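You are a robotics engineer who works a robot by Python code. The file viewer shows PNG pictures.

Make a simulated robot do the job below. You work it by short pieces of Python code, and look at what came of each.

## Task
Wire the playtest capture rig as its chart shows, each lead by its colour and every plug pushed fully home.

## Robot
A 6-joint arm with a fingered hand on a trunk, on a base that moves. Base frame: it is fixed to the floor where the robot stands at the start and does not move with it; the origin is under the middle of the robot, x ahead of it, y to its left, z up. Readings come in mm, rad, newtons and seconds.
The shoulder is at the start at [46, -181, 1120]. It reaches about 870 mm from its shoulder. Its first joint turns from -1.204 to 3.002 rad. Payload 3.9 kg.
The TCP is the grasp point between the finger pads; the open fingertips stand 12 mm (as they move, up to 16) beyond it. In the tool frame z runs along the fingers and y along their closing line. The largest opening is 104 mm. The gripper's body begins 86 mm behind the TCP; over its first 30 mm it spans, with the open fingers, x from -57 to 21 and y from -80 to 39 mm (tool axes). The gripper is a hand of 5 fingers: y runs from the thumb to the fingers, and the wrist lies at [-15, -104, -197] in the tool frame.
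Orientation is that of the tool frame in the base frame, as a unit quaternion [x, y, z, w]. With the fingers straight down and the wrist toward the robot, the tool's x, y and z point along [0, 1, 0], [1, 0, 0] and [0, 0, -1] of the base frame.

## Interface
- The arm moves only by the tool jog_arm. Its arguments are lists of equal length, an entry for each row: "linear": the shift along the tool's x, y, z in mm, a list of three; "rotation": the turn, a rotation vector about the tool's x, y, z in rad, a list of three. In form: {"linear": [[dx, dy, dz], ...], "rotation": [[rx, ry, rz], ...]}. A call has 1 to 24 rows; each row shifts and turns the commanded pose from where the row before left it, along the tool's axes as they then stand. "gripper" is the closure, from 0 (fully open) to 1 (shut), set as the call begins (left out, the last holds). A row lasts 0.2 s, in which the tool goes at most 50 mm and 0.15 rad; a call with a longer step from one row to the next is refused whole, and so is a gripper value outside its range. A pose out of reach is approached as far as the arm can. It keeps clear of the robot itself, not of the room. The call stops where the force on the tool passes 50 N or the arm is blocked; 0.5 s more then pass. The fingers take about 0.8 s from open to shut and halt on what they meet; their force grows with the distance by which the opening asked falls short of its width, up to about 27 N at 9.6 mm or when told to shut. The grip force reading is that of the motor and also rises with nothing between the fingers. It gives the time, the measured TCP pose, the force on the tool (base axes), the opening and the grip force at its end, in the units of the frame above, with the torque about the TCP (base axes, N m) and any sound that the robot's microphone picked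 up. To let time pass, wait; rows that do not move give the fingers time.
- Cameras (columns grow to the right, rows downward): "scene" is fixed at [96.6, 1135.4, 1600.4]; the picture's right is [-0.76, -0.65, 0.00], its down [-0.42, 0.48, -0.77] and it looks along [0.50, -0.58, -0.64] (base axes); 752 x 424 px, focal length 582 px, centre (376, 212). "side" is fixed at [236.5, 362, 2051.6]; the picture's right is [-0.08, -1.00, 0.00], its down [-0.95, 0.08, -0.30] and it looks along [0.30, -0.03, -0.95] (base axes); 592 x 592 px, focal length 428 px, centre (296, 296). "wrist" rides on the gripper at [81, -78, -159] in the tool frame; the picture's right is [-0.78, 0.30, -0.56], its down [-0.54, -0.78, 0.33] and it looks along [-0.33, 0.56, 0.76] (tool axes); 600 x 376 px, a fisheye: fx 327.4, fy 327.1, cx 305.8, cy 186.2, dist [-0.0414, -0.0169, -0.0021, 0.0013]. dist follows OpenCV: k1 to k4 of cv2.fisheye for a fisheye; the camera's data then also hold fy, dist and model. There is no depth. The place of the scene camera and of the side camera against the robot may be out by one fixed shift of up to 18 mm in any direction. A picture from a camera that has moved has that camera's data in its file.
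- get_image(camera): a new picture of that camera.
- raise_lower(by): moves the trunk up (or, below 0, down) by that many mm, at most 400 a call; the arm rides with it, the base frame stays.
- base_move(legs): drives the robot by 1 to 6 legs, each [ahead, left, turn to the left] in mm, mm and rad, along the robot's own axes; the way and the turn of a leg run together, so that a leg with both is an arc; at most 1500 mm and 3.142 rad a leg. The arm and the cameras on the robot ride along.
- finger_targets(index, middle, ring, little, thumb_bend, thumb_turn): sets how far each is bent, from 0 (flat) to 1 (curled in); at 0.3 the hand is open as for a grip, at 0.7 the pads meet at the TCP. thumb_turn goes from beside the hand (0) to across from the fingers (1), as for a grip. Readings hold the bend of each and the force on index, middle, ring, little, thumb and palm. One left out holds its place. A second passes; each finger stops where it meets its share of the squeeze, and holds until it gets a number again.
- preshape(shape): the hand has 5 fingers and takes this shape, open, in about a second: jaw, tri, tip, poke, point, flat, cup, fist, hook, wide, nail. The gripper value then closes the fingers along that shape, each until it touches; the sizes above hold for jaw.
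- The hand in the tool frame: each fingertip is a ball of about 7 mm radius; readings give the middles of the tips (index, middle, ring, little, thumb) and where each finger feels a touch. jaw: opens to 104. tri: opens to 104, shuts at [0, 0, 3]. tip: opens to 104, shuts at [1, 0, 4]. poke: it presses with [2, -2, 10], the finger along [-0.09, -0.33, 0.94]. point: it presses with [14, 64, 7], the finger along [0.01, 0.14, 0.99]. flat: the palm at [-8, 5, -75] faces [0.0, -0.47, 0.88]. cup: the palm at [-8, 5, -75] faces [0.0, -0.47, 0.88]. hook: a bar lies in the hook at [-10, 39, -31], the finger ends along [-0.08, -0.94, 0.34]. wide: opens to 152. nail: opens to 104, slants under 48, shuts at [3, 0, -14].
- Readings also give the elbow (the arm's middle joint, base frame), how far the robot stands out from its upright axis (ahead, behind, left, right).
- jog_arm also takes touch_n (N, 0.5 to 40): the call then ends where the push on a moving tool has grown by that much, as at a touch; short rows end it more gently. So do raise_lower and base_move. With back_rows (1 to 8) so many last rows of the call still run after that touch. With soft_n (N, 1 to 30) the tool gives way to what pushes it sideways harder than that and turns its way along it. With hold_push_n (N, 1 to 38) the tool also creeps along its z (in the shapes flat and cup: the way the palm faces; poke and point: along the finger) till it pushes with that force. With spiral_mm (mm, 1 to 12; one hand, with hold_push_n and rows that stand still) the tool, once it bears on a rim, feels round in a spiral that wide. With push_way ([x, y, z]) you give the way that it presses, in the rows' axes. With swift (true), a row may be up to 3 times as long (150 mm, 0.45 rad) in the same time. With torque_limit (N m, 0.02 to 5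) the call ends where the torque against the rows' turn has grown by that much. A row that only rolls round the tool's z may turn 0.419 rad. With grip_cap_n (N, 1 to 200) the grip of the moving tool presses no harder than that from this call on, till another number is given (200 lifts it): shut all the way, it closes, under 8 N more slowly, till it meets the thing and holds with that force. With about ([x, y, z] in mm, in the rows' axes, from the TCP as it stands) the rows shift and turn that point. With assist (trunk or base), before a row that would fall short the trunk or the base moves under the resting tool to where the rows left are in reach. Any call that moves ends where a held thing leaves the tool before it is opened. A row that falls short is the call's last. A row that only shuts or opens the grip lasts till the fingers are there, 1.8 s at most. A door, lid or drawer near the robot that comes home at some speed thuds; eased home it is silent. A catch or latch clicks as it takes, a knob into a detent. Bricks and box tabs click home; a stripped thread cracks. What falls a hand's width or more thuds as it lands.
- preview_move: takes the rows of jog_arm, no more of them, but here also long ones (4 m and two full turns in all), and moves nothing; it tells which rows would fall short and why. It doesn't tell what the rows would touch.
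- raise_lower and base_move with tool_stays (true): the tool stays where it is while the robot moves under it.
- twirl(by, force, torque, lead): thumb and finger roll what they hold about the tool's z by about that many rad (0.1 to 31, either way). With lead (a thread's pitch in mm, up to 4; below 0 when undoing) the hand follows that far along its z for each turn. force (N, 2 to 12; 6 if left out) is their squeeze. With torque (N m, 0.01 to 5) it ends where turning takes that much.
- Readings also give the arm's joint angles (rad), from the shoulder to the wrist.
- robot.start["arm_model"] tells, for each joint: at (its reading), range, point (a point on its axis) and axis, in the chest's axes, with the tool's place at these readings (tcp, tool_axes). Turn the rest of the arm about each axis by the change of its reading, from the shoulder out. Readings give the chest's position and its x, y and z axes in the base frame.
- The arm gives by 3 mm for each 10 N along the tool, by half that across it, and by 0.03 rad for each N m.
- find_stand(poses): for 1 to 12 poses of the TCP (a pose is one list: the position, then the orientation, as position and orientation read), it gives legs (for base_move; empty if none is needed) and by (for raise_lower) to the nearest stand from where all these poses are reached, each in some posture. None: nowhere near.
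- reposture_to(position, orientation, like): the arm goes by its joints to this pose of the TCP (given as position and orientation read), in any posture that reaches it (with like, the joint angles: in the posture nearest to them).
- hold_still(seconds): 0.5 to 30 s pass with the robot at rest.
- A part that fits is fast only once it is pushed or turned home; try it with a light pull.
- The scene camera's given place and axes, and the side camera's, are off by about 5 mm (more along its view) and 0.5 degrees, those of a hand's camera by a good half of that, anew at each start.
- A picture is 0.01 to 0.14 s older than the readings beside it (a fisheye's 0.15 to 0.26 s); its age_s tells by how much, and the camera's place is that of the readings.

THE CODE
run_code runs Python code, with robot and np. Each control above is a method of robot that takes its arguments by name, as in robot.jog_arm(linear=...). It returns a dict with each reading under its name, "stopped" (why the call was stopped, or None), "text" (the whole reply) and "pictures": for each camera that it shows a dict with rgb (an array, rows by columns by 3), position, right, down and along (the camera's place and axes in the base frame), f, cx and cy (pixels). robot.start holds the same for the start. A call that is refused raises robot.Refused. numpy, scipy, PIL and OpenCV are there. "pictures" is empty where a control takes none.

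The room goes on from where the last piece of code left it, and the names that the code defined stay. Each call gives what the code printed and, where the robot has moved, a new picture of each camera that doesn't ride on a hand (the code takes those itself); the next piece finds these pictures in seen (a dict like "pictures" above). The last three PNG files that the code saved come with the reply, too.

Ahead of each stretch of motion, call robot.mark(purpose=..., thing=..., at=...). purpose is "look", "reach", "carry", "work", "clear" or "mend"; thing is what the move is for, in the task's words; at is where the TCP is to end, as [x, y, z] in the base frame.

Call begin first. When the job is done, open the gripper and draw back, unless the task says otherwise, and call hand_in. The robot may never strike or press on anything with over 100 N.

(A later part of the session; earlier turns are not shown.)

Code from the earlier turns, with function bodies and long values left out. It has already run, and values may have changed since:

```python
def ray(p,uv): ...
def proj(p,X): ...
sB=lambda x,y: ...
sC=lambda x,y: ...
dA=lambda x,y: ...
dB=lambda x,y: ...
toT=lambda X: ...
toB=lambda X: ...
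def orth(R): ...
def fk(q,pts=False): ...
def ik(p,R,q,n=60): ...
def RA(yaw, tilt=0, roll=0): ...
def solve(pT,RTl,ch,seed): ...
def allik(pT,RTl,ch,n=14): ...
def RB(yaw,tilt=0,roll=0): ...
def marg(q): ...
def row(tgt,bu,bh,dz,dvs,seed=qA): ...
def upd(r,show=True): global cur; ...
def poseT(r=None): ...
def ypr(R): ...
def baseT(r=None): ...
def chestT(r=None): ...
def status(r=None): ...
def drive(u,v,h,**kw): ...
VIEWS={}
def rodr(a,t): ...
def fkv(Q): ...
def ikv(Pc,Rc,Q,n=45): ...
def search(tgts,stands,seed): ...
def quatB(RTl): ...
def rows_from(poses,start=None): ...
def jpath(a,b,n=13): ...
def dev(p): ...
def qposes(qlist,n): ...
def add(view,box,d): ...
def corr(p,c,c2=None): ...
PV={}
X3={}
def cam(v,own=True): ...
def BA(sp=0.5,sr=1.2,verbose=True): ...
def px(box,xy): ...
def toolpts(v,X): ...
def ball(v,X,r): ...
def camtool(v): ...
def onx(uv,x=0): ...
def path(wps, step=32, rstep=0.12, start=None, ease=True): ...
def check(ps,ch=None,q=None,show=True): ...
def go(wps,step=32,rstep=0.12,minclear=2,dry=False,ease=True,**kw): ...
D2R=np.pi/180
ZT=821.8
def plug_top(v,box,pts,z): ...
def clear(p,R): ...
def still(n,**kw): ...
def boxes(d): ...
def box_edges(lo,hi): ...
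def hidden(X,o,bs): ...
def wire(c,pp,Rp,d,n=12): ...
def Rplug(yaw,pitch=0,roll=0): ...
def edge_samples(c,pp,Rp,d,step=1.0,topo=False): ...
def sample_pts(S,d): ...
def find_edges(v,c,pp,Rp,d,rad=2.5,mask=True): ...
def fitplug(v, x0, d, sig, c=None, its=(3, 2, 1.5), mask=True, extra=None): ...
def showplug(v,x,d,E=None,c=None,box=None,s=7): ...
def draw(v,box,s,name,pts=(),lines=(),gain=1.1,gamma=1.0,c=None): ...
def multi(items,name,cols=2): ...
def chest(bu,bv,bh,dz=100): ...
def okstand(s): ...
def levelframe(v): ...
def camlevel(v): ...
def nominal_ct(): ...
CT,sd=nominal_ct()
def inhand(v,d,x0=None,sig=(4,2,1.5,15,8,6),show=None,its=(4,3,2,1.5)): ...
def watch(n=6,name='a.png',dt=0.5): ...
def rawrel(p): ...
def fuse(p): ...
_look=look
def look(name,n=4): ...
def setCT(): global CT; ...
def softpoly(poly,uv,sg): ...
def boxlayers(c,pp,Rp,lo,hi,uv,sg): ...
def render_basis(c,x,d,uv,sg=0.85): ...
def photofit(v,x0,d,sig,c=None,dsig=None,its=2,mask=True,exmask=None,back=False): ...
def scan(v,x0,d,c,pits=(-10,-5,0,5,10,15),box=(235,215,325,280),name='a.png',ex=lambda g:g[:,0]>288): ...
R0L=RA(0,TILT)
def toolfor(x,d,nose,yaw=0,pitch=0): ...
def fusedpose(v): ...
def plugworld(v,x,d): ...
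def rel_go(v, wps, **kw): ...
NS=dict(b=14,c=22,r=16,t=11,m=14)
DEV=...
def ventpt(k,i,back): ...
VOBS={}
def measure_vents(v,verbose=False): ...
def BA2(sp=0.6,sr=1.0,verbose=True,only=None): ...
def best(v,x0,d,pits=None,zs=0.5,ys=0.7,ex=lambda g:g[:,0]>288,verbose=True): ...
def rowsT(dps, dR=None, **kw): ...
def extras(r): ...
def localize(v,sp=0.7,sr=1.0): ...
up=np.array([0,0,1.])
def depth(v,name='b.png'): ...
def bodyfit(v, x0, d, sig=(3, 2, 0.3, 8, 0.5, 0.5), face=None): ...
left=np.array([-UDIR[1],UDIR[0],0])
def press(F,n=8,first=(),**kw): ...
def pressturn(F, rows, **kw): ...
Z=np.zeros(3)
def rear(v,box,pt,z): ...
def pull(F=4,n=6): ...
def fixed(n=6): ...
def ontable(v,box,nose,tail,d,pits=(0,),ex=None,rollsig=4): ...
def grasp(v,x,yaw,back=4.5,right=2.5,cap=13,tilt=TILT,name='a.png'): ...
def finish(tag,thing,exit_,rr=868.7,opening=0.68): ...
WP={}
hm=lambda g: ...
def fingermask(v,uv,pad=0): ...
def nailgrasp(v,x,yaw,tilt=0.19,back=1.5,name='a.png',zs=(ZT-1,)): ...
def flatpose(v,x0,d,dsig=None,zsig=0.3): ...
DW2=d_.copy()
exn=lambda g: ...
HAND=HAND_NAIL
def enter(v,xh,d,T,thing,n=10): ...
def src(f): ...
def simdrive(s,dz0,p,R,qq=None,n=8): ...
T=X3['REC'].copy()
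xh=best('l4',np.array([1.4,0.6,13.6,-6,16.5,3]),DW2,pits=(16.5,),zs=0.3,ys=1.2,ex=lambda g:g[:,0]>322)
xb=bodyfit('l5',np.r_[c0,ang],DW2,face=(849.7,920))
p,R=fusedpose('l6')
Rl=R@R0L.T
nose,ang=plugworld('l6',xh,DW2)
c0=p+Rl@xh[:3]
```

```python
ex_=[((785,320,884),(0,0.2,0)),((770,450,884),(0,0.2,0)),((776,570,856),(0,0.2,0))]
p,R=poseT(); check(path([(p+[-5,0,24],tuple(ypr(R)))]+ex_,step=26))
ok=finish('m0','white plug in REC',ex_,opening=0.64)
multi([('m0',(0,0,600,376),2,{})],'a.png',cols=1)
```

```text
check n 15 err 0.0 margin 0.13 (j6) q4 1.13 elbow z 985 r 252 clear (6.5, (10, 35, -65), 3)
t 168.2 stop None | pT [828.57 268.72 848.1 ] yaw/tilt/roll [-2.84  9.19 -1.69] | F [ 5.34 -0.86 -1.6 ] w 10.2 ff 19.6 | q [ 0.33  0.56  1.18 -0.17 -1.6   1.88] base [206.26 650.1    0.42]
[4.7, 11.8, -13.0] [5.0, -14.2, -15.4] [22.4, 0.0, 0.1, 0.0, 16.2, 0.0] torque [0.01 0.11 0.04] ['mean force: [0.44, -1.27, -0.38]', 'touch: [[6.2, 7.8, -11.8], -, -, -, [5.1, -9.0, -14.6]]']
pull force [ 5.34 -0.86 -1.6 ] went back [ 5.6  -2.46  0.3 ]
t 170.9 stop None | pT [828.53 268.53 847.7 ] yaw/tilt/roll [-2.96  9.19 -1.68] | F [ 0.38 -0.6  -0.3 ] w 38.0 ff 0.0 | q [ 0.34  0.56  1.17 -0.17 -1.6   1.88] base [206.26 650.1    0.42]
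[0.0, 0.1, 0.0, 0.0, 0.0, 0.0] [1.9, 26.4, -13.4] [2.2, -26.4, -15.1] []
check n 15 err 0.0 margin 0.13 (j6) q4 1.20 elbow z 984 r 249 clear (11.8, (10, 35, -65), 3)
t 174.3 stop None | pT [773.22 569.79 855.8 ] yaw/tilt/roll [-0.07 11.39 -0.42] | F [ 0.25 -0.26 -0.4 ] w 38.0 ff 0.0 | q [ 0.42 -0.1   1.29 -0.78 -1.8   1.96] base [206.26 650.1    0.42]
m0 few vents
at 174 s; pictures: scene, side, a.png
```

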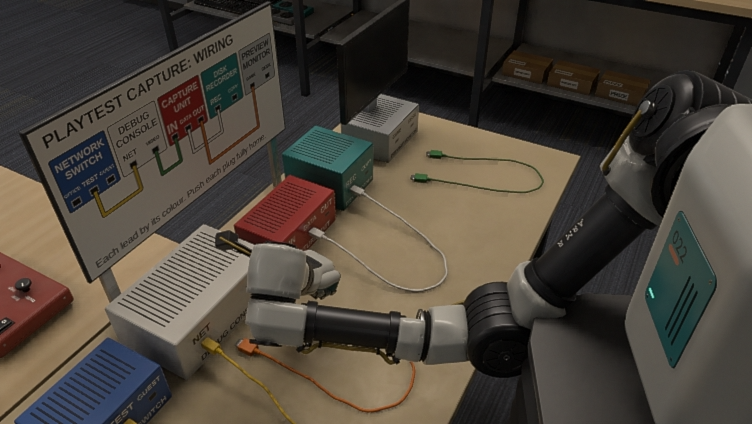

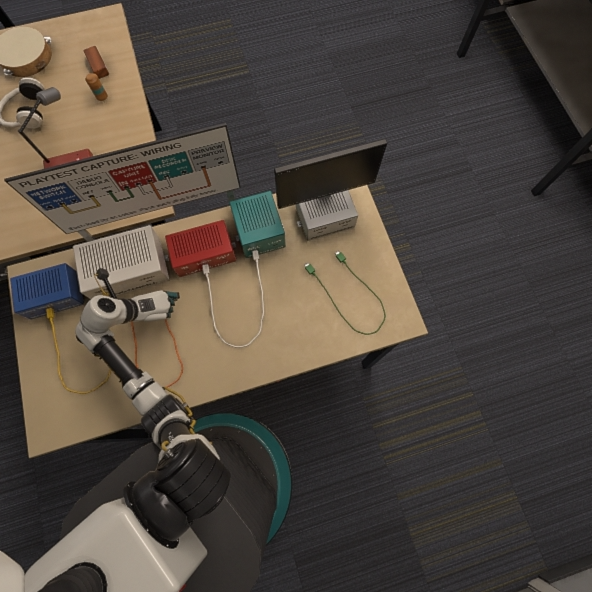

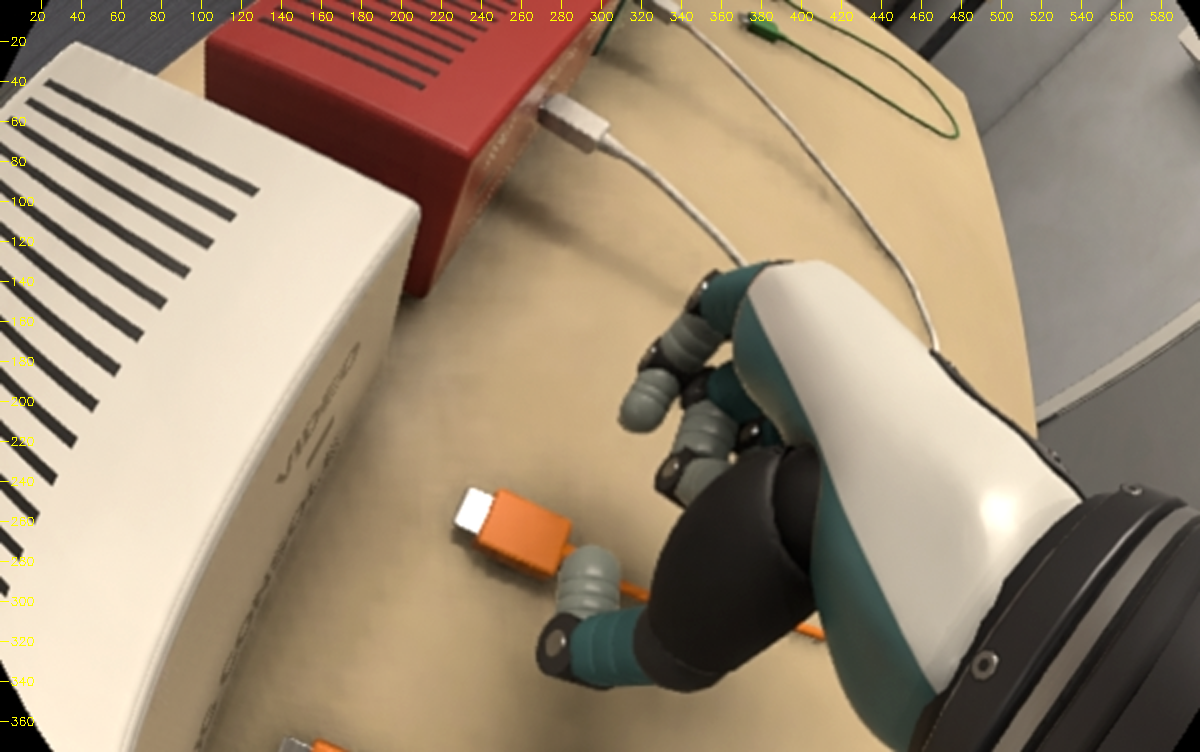

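```python
print(len(VOBS['m0']),NS,DEV)
pts=[ventpt(k,i,b) for k in NS for i in range(NS[k]) for b in (0,1) if (ventpt(k,i,b)-cam('m0')['position'])@cam('m0')['along']>60]
draw('m0',(0,0,300,376),4,'a.png',pts=pts+[X3['VIDEO'],X3['IN']])
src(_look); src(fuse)
```

```text
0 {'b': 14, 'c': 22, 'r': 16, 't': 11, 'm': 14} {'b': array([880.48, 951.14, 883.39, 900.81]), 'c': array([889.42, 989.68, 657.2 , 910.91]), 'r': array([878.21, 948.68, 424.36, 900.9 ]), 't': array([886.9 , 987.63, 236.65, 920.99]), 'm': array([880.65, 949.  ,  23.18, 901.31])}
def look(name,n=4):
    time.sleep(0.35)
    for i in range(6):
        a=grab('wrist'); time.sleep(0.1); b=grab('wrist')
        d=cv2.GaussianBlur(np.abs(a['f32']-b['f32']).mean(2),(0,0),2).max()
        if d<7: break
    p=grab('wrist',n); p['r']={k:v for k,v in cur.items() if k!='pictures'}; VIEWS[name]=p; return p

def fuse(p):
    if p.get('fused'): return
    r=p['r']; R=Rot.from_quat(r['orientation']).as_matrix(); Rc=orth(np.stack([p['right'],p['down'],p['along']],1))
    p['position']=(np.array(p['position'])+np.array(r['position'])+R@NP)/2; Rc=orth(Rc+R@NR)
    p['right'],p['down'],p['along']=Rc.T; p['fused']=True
at 174 s; pictures: a.png
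```

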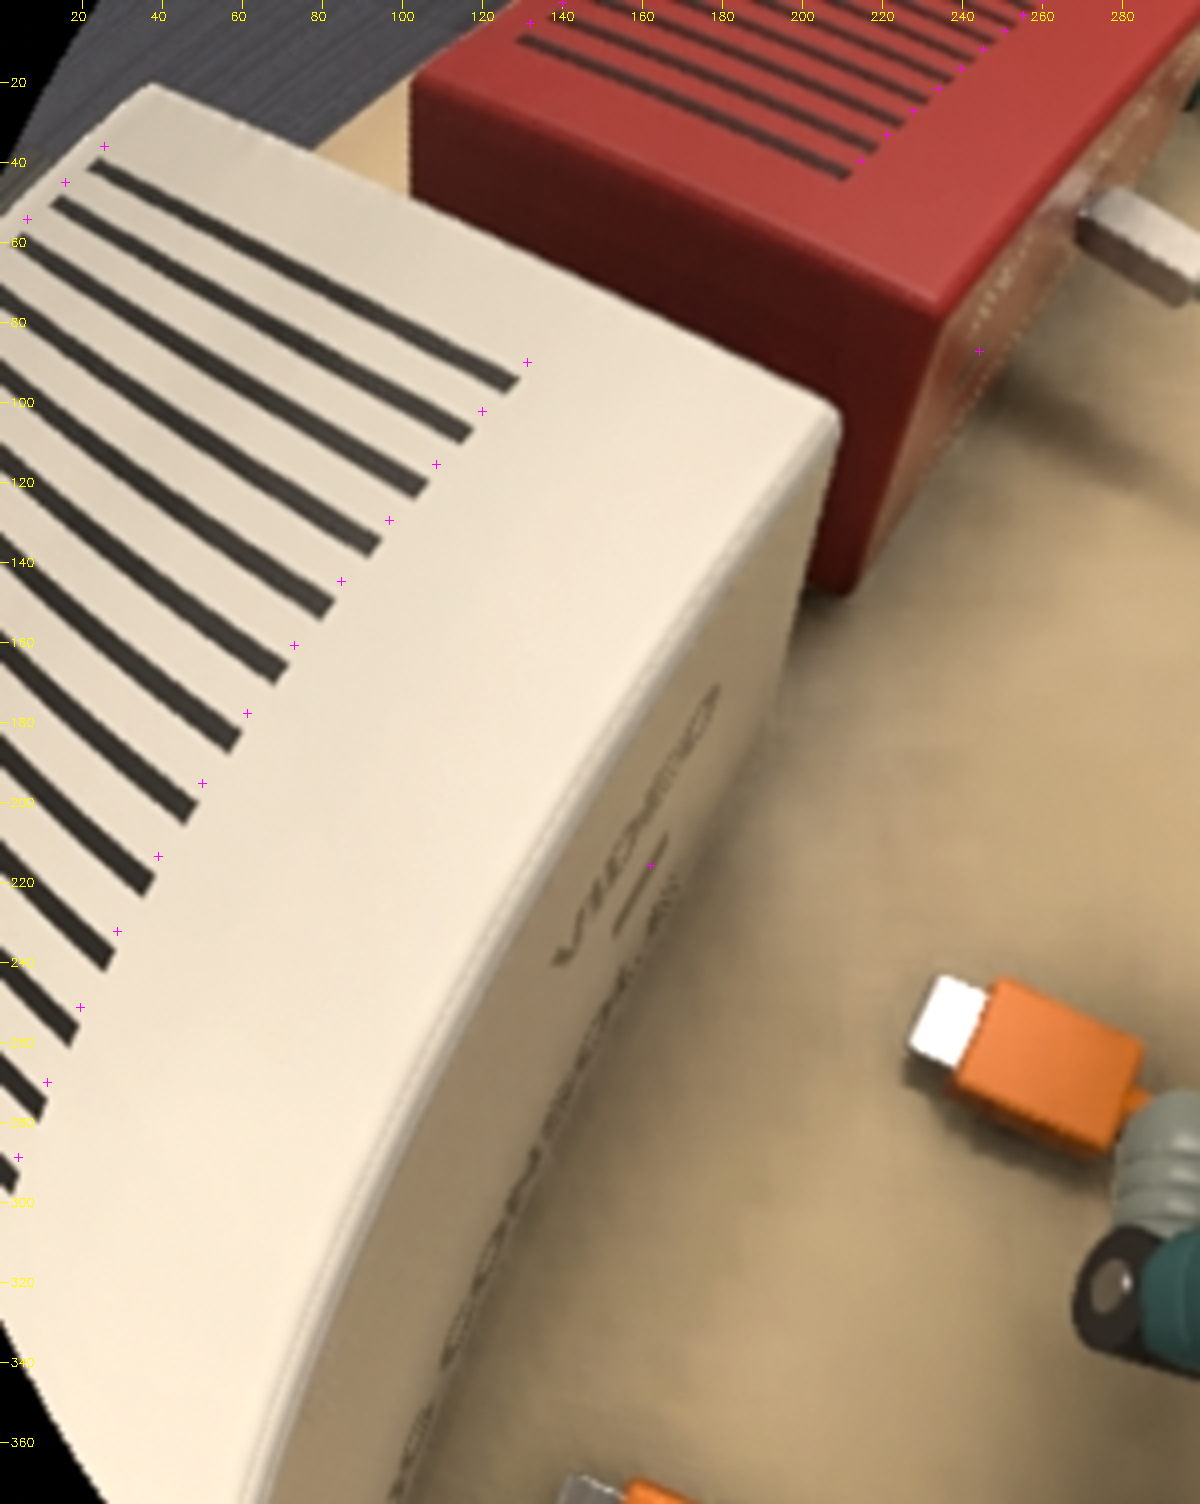

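```python
_localize=localize
def localize(v,sp=0.7,sr=1.0):
    bestn=(-1,None)
    for dv in (0,-2.2,2.2):
        PV[v]=np.array([0,dv,0,0,0,0.]); n=measure_vents(v)
        if n>bestn[0]+2: bestn=(n,dv)
    PV[v]=np.array([0,bestn[1],0,0,0,0.]); _localize(v,sp*1.5,sr*1.5)
    if len(VOBS[v])<4: PV[v]=np.zeros(6); return
    _localize(v,sp*1.5 if bestn[1] else sp,sr*1.5 if bestn[1] else sr)
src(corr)
localize('m0'); print(poseT()[0], toT(VIEWS['m0']['position']))
pts=[ventpt(k,i,b) for k in NS for i in range(NS[k]) for b in (0,1) if (ventpt(k,i,b)-cam('m0')['position'])@cam('m0')['along']>60]
multi([('m0',(0,0,300,300),3,dict(pts=pts+[X3['VIDEO'],X3['IN']])),('m0',(210,225,310,310),9,{})],'a.png')
```

```text
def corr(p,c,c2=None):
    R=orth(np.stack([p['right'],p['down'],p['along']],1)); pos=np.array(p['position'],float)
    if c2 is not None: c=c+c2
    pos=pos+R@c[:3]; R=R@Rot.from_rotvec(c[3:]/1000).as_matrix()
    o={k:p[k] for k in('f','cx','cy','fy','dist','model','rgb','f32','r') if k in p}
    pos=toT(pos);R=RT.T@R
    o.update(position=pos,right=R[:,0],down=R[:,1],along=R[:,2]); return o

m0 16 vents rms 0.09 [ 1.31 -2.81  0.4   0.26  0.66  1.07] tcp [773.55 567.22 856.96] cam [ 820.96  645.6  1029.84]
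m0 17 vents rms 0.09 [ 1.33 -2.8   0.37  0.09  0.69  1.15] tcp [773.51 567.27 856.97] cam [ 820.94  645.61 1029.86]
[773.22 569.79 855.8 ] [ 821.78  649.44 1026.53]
at 174 s; pictures: a.png
```

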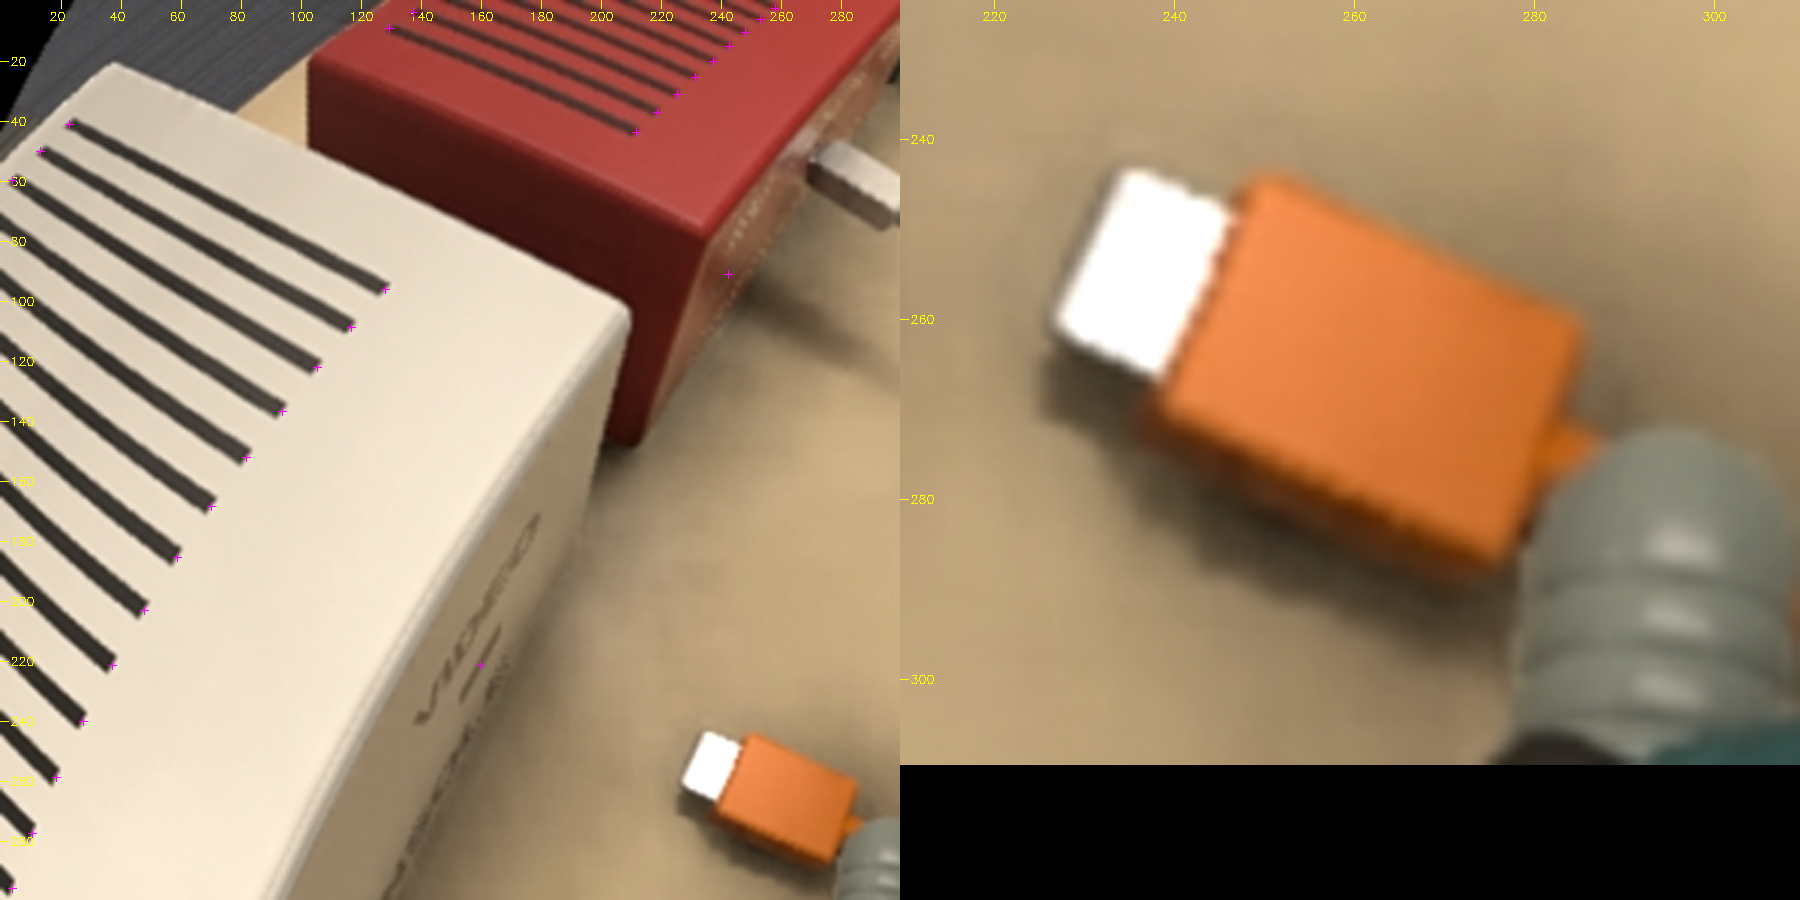

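```python
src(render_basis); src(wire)
DH=np.array([26.5,20,11,9,14,4.5,1.5])
xo=ontable('m0',(210,225,9),(1095-900,270),(1545-900,440),DH)
for i in range(2):
    xo[2]=ZT+DH[2]/2
    xo,xl,DH=flatpose('m0',xo,DH,dsig=np.array([2,2,1,2,2,0.7,1]))
multi([showplug('m0',xo,DH,c=cam('m0'),s=9)],'a.png',cols=1)
```

```text
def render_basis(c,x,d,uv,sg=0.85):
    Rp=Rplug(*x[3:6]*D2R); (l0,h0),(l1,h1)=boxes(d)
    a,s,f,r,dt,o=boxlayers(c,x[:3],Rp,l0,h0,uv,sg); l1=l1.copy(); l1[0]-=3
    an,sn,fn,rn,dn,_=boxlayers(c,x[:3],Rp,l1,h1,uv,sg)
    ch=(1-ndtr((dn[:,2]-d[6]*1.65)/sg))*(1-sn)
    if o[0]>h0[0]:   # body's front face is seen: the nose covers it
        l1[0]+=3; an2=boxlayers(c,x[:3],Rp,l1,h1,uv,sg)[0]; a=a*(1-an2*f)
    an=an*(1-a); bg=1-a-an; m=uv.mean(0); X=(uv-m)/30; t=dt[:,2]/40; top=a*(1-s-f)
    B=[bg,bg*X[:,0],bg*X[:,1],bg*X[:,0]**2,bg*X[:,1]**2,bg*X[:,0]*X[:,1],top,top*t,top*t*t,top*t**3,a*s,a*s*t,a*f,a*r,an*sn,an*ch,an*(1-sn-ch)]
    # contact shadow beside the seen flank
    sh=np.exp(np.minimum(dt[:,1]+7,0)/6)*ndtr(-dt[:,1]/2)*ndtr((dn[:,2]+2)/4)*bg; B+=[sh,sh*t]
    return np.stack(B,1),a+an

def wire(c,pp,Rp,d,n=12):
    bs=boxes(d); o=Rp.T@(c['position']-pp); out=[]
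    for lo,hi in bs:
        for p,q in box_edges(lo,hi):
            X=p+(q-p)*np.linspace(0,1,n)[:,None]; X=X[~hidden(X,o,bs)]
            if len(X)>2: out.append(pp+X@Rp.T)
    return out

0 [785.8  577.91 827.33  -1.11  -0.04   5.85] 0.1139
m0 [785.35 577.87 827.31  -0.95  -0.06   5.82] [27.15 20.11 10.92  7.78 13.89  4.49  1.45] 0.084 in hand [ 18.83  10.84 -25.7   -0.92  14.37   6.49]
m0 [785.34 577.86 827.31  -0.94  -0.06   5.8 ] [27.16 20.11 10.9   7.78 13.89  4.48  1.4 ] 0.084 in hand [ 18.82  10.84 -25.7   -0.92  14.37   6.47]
at 174 s; pictures: a.png
```

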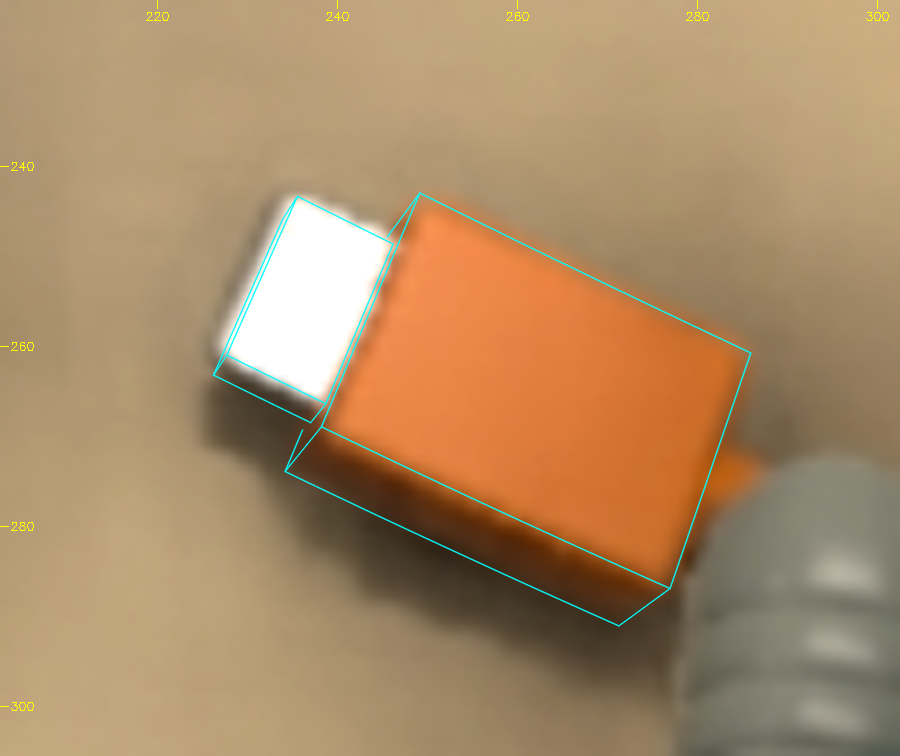

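```python
xo[5]=0; xo[4]=0
for i in range(3):
    xo[2]=ZT+DH[2]/2
    xo,xl,DH=flatpose('m0',xo,DH,dsig=np.array([2,2,2,2,2,0.7,1]))
multi([showplug('m0',xo,DH,c=cam('m0'),s=9)],'a.png',cols=1)
print(fusedpose('m0')[0],np.degrees(ypr(fusedpose('m0')[1])))
a=np.array([np.cos(xo[3]*D2R),np.sin(xo[3]*D2R),0]); check(path([(np.r_[xo[:2],ZT-1]-1.5*a,(xo[3]*D2R,0.2,0))],step=8))
```

```text
m0 [785.48 577.7  827.27  -0.86   0.     0.  ] [26.91 19.2  12.95  7.75 13.41  4.66  1.36] 0.082 in hand [ 18.97  10.67 -25.71  -0.83  14.44   0.65]
m0 [785.69 578.1  828.31  -0.9    0.01  -0.02] [26.74 19.09 13.25  7.69 13.31  4.93  1.34] 0.082 in hand [ 18.91  11.07 -24.64  -0.87  14.44   0.64]
m0 [785.73 578.18 828.47  -0.87   0.02  -0.04] [26.71 19.07 13.39  7.66 13.28  5.15  1.32] 0.082 in hand [ 18.91  11.15 -24.47  -0.85  14.45   0.62]
[773.51 567.27 856.97] [-0.05 11.34 -0.44]
check n 6 err 0.0 margin 0.23 (j6) q4 1.11 elbow z 999 r 250 clear (56.7, (81, -78, -159), 1)
at 174 s; pictures: a.png
```

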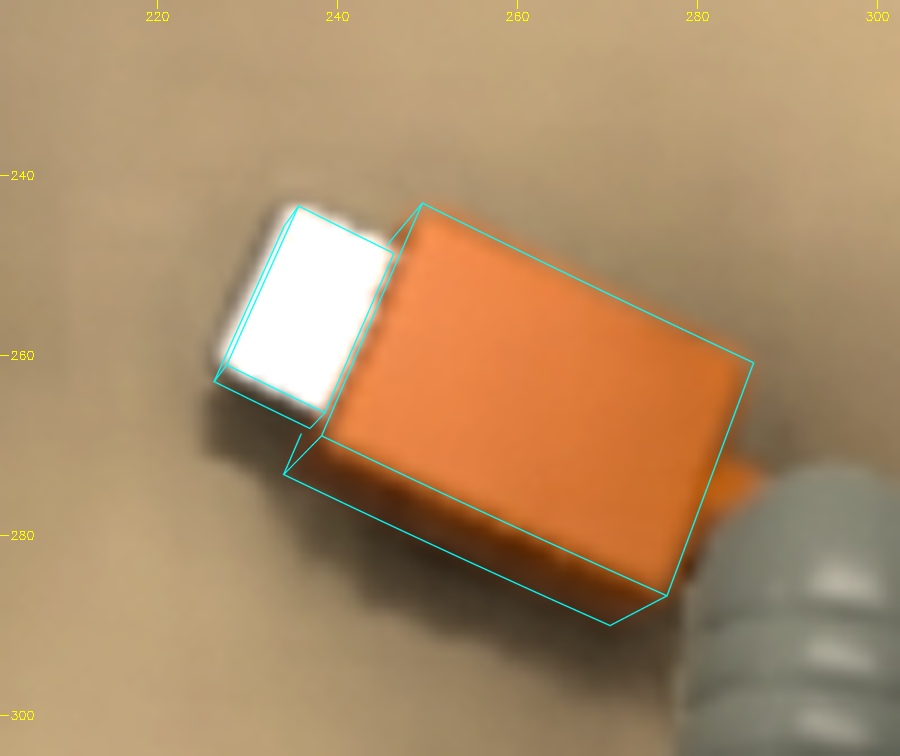

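```python
DH=np.array([27,20,10.5,8,13.8,4.5,1.4]); items=[]
for v in ('l2','l3'):
    for k in ('g1',):
        x=np.r_[WP[k][0][:2],ZT+5.3,WP[k][1],0,0]; d=DH.copy()
        for i in range(3):
            x[2]=ZT+d[2]/2; x,_,d=flatpose(v,x,d,dsig=np.array([2,2,2,2,2,0.7,1]))
        m=proj(cam(v),x[:3]).astype(int)
        items.append(showplug(v,x,d,c=cam(v),s=9,box=(m[0]-40,m[1]-30,m[0]+35,m[1]+30))); items.append((v,(m[0]-40,m[1]-30,m[0]+35,m[1]+30),9,{}))
multi(items,'a.png')
```

```text
l2 [756.79 124.01 827.08  19.13  -0.01  -0.  ] [26.99 19.34 10.38  8.78 14.42  3.91  0.74] 0.096 in hand [  66.31 -148.29  -10.76   14.7    13.67   -3.44]
l2 [756.8  123.89 827.02  19.04  -0.02  -0.02] [26.99 19.34 10.31  8.73 14.43  3.61  0.54] 0.094 in hand [  66.32 -148.4   -10.82   14.61   13.66   -3.44]
l2 [756.8  123.85 827.    18.98  -0.02  -0.03] [26.99 19.34 10.28  8.72 14.4   3.43  0.48] 0.094 in hand [  66.33 -148.45  -10.84   14.54   13.66   -3.44]
l3 [757.01 123.32 827.04  19.58  -0.05   0.  ] [27.09 19.28 10.37  9.47 14.06  3.1   0.6 ] 0.108 in hand [  -9.29 -142.34  -25.01   11.8    13.74   -2.91]
l3 [756.93 123.15 826.97  19.35  -0.07  -0.02] [26.99 19.32 10.27  9.66 13.51  2.07  0.67] 0.101 in hand [  -9.38 -142.5   -25.11   11.57   13.73   -2.87]
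l3 [756.88 123.04 826.94  19.2   -0.09  -0.03] [26.91 19.36 10.19  9.83 13.19  1.28  0.8 ] 0.098 in hand [  -9.44 -142.6   -25.16   11.41   13.72   -2.84]
at 174 s; pictures: a.png
```

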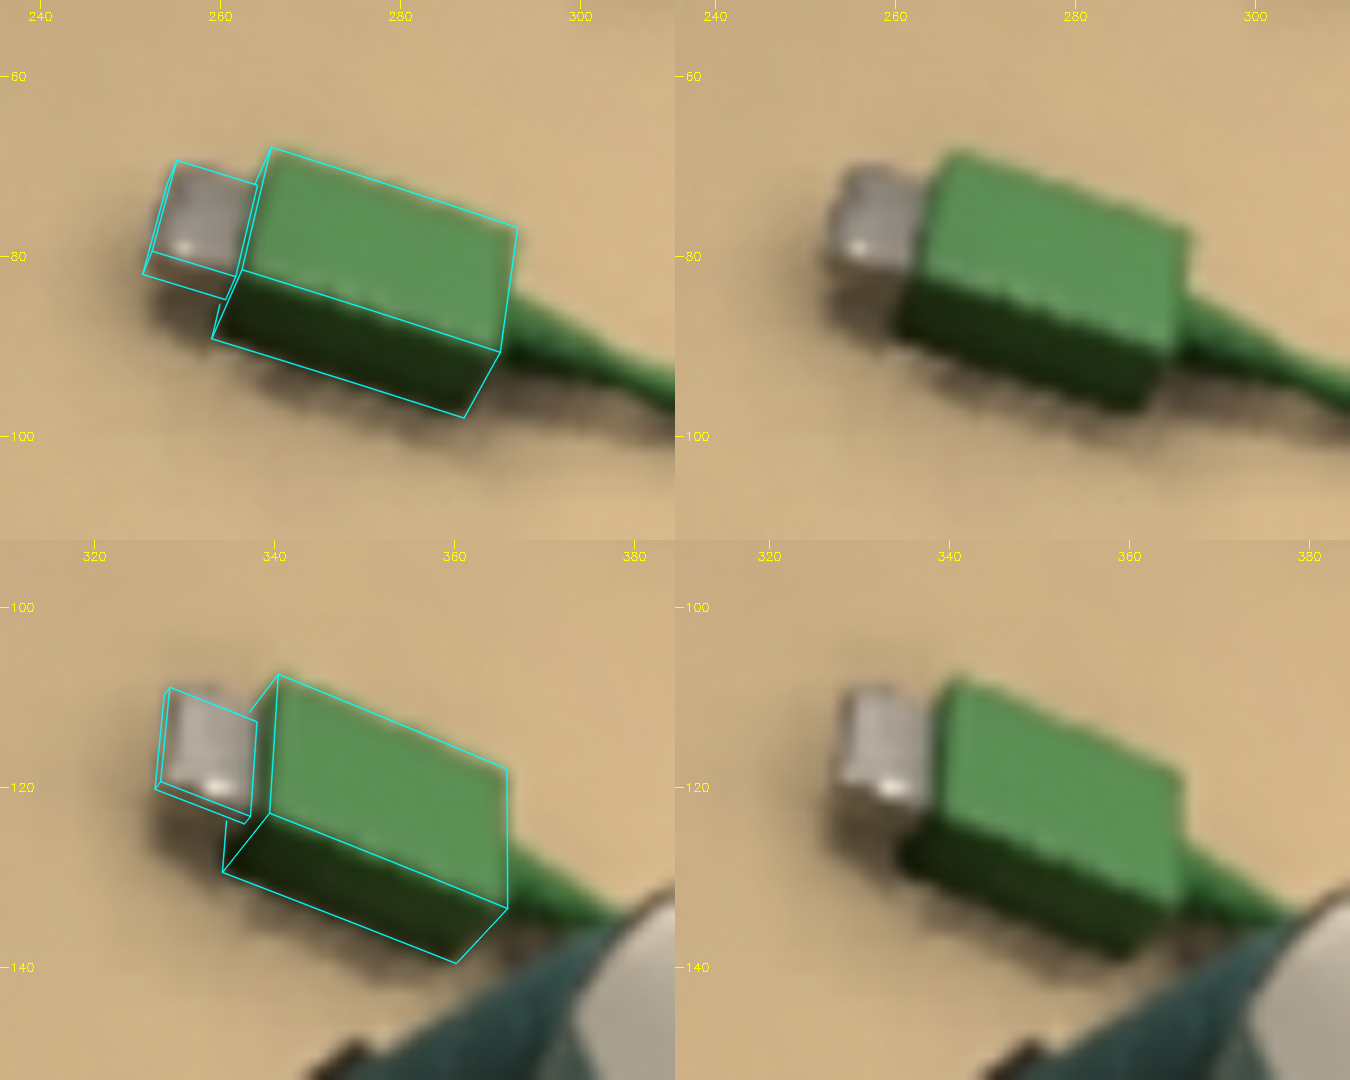

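```python
DH=np.array([27,19.5,10.3,8.6,13.9,4.4,1.3])
xo[2]=ZT+DH[2]/2; xo[4:]=0
xo,xl,_=flatpose('m0',np.r_[785.3,577.3,ZT+5.15,-1,0,0],DH); 
robot.mark(purpose='reach',thing='first orange plug',at=toB([784,577.3,813.5]).tolist())
nailgrasp('m0',np.r_[785.4,577.3],0.0,tilt=0.2,back=1.5,zs=(ZT-2,))
```

```text
m0 [785.37 577.55 826.93  -0.66  -0.06   3.74] [27.  19.5 10.3  8.6 13.9  4.4  1.3] 0.108 in hand [ 18.94  10.53 -26.06  -0.63  14.38   4.33]
check n 6 err 0.0 margin 0.23 (j6) q4 1.11 elbow z 999 r 249 clear (55.1, (81, -78, -159), 1)
t 175.9 stop None | pT [783.16 581.02 819.8 ] yaw/tilt/roll [ 0.13 11.26  0.5 ] | F [-0.95 -0.61  0.6 ] w 38.0 ff 0.1 | q [ 0.45 -0.1   1.14 -0.74 -1.7   2.05] base [206.26 650.1    0.42]
t 177.5 stop None | pT [784.46 579.91 813.6 ] yaw/tilt/roll [ 0.13 11.37  0.49] | F [ 0.48 -0.62  2.7 ] w 38.0 ff 0.0 | q [ 0.45 -0.1   1.11 -0.74 -1.68  2.07] base [206.26 650.1    0.42]
[1.9, 26.4, -13.4] [2.2, -26.4, -15.1] [2.0, 0.0, 0.0, 0.0, 0.7, 0.0] torque [-0.01  0.01  0.03] ['mean force: [0.03, -0.07, 0.37]', 'touch: [[-2.6, 19.8, -8.2], -, -, -, [-1.7, -26.8, -7.1]]']
t 178.7 stop None | pT [784.38 580.03 813.5 ] yaw/tilt/roll [ 0.13 11.37  0.49] | F [ 0.38 -0.6   3.9 ] w 16.7 ff 5.0 | q [ 0.45 -0.1   1.11 -0.74 -1.68  2.07] base [206.26 650.1    0.42]
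[2.8, 14.0, -13.0] [1.7, -19.0, -14.9] [5.0, 0.0, 0.0, 0.0, 4.1, 0.0] torque [0.   0.02 0.  ] ['mean force: [0.05, 0.63, 3.02]', 'touch: [[0.4, 9.5, -10.5], -, -, -, [1.1, -13.9, -13.2]]']
at 179 s; pictures: scene, side, a.png
```

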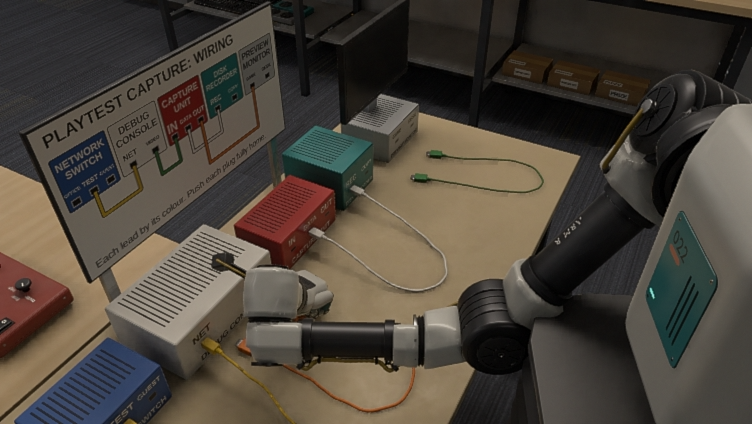

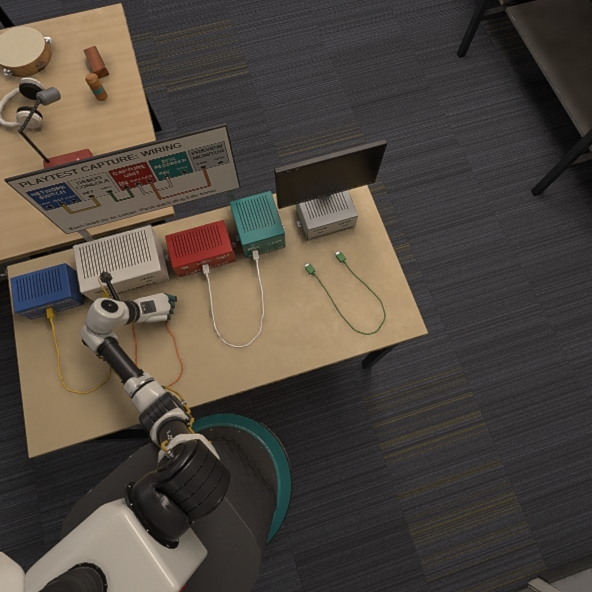

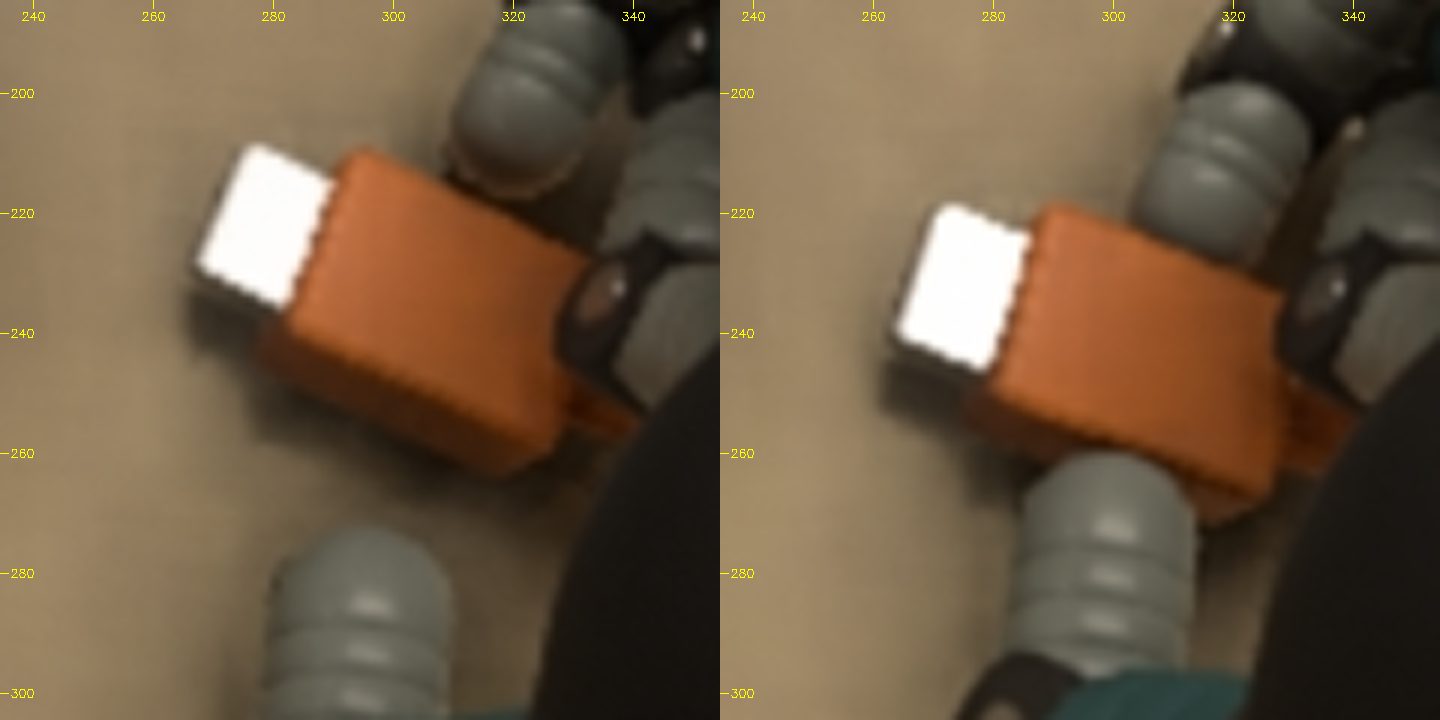

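```python
localize('m0d'); localize('m0g')
xd,xl,_=flatpose('m0d',np.r_[785.4,577.3,ZT+5.15,-1,0,0],DH)
xg,xl,_=flatpose('m0g',np.r_[785,582,ZT+5.15,4,0,0],DH)
print(HAND)
multi([showplug('m0d',xd,DH,c=cam('m0d')),showplug('m0g',xg,DH,c=cam('m0g'))],'a.png')
Rh=RA(0,0.2,0); ph=np.array([830,363,849.])
for c,r_ in HAND: print(c,r_,(ph+Rh@np.array(c,float)).round())
pts=[fusedpose('m0g')[0]+fusedpose('m0g')[1]@np.array(c,float) for c,r_ in HAND if np.linalg.norm(np.array(c)-[81,-78,-159])>30]
draw('m0g',(200,120,520,376),4,'b.png',pts=pts)
```

```text
m0d 7 vents rms 0.07 [ 0.11  0.67 -0.47  0.42 -0.05 -0.36] tcp [783.95 580.05 813.27] cam [830.85 656.03 987.35]
m0d 8 vents rms 0.07 [ 0.13  0.68 -0.51  0.21 -0.04 -0.23] tcp [783.92 580.11 813.3 ] cam [830.83 656.06 987.38]
m0g 7 vents rms 0.08 [-0.19  1.13 -0.08  0.13 -0.05 -0.35] tcp [783.81 580.48 812.49] cam [830.72 656.24 986.66]
m0g 8 vents rms 0.08 [-0.16  1.15 -0.13 -0.08 -0.05 -0.23] tcp [783.77 580.54 812.52] cam [830.7  656.27 986.71]
m0d [785.38 577.61 826.95  -0.88  -0.07   3.4 ] [27.  19.5 10.3  8.6 13.9  4.4  1.3] 0.127 in hand [-1.98 -2.41 13.61 -1.09 14.3   3.25]
m0g [785.72 584.42 827.31   1.9   -0.03   7.73] [27.  19.5 10.3  8.6 13.9  4.4  1.3] 0.157 in hand [-1.76  4.   14.78  1.79 14.31  6.8 ]
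[((2, -15, -15), 8), ((2, -28, -19), 8), ((2, -42, -26), 10), ((0, -42, -42), 11), ((-3, -42, -58), 13), ((-5, -35, -72), 20), ((0, -55, -100), 22), ((-35, -55, -100), 22), ((4, 14, -13), 8), ((6, 30, -18), 8), ((8, 48, -32), 9), ((10, 35, -65), 14), ((-10, 30, -25), 10), ((-28, 30, -30), 10), ((-45, 25, -40), 10), ((81, -78, -159), 28), ((-15, -104, -197), 55)]
(2, -15, -15) 8 [829. 378. 864.]
(2, -28, -19) 8 [828. 391. 868.]
(2, -42, -26) 10 [827. 405. 875.]
(0, -42, -42) 11 [822. 405. 890.]
(-3, -42, -58) 13 [816. 405. 905.]
(-5, -35, -72) 20 [811. 398. 919.]
(0, -55, -100) 22 [810. 418. 947.]
(-35, -55, -100) 22 [776. 418. 940.]
(4, 14, -13) 8 [831. 349. 863.]
(6, 30, -18) 8 [832. 333. 868.]
(8, 48, -32) 9 [831. 315. 882.]
(10, 35, -65) 14 [827. 328. 915.]
(-10, 30, -25) 10 [815. 333. 872.]
(-28, 30, -30) 10 [797. 333. 873.]
(-45, 25, -40) 10 [778. 338. 879.]
(81, -78, -159) 28 [ 878.  441. 1021.]
(-15, -104, -197) 55 [ 776.  467. 1039.]
at 179 s; pictures: a.png, b.png
```

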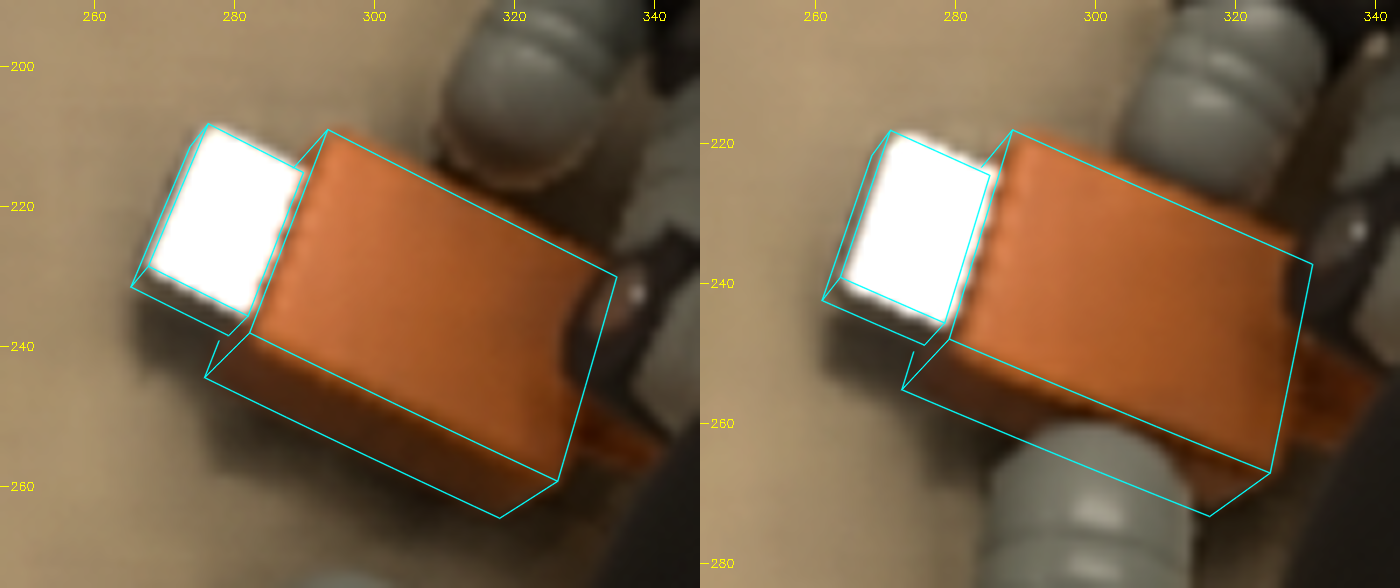

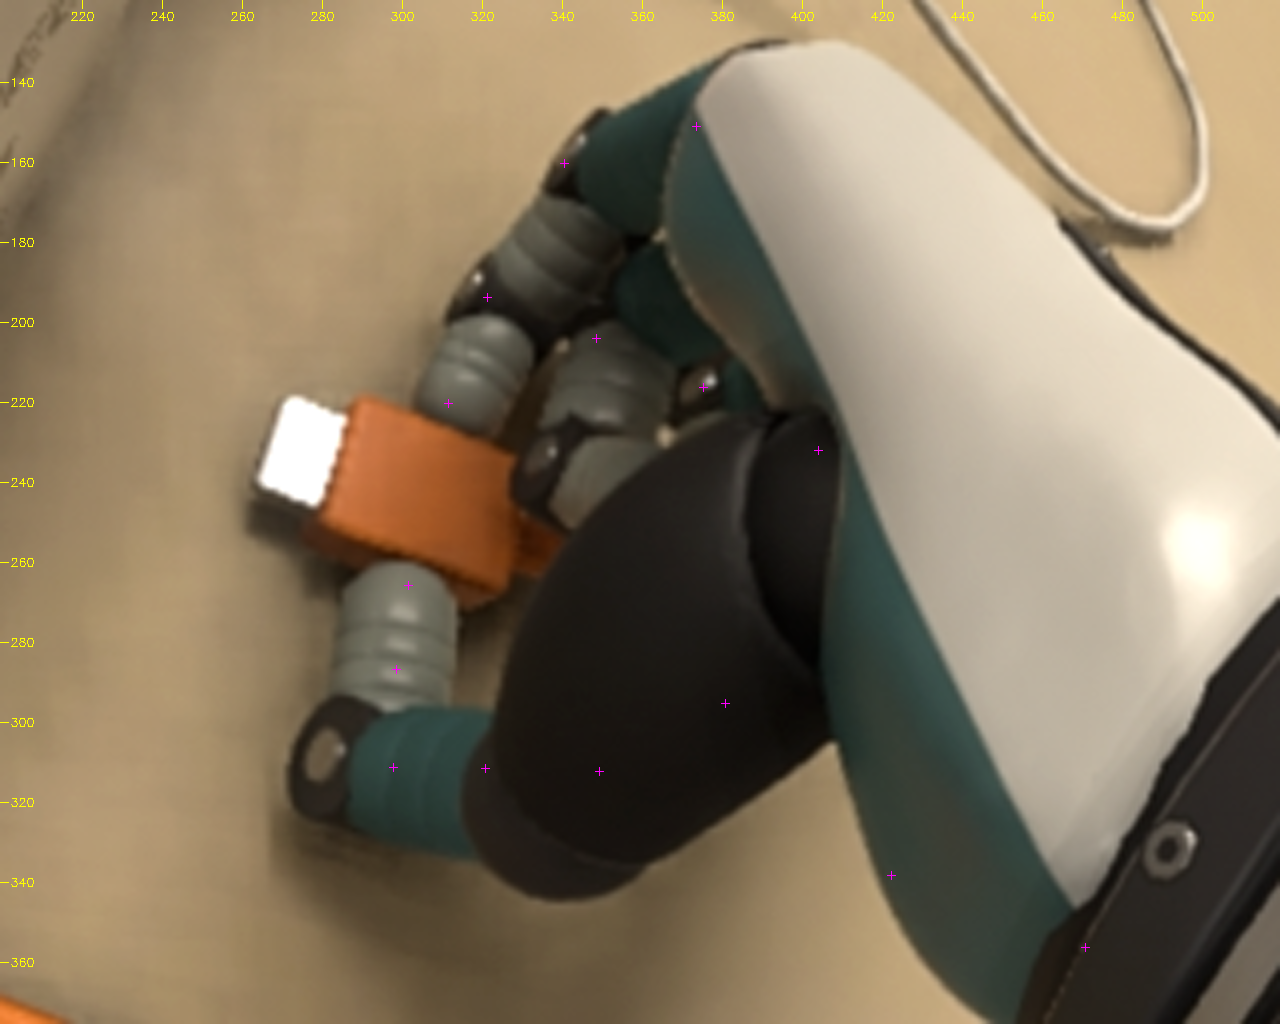

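```python
def onx(uv,x):
    o,d=ray(CT,uv); return o+d*(x-o[0])/d[0]
for x in (0,2,4): 
    X=onx((291,310),x); print(x,X,np.linalg.norm(X-[1.7,-19,-14.9]),'r',16*np.linalg.norm(X-CT['position'])/327)
print(proj(CT,[1.7,-19,-14.9]))
multi([('m0g',(260,240,340,340),8,{'gain':1.6}),('m0d',(260,240,340,340),8,{'gain':1.6}),('l3',(260,240,340,340),8,{'gain':1.3})],'a.png',cols=3)
```

```text
0 [  0.   -40.27 -15.75] 21.35065162518021 r 8.314650168455556
2 [  2.   -41.18 -19.35] 22.62290854907855 r 8.108233834529488
4 [  4.   -42.09 -22.95] 24.562886644539315 r 7.90181750060342
[299.64 272.58]
at 179 s; pictures: a.png
```

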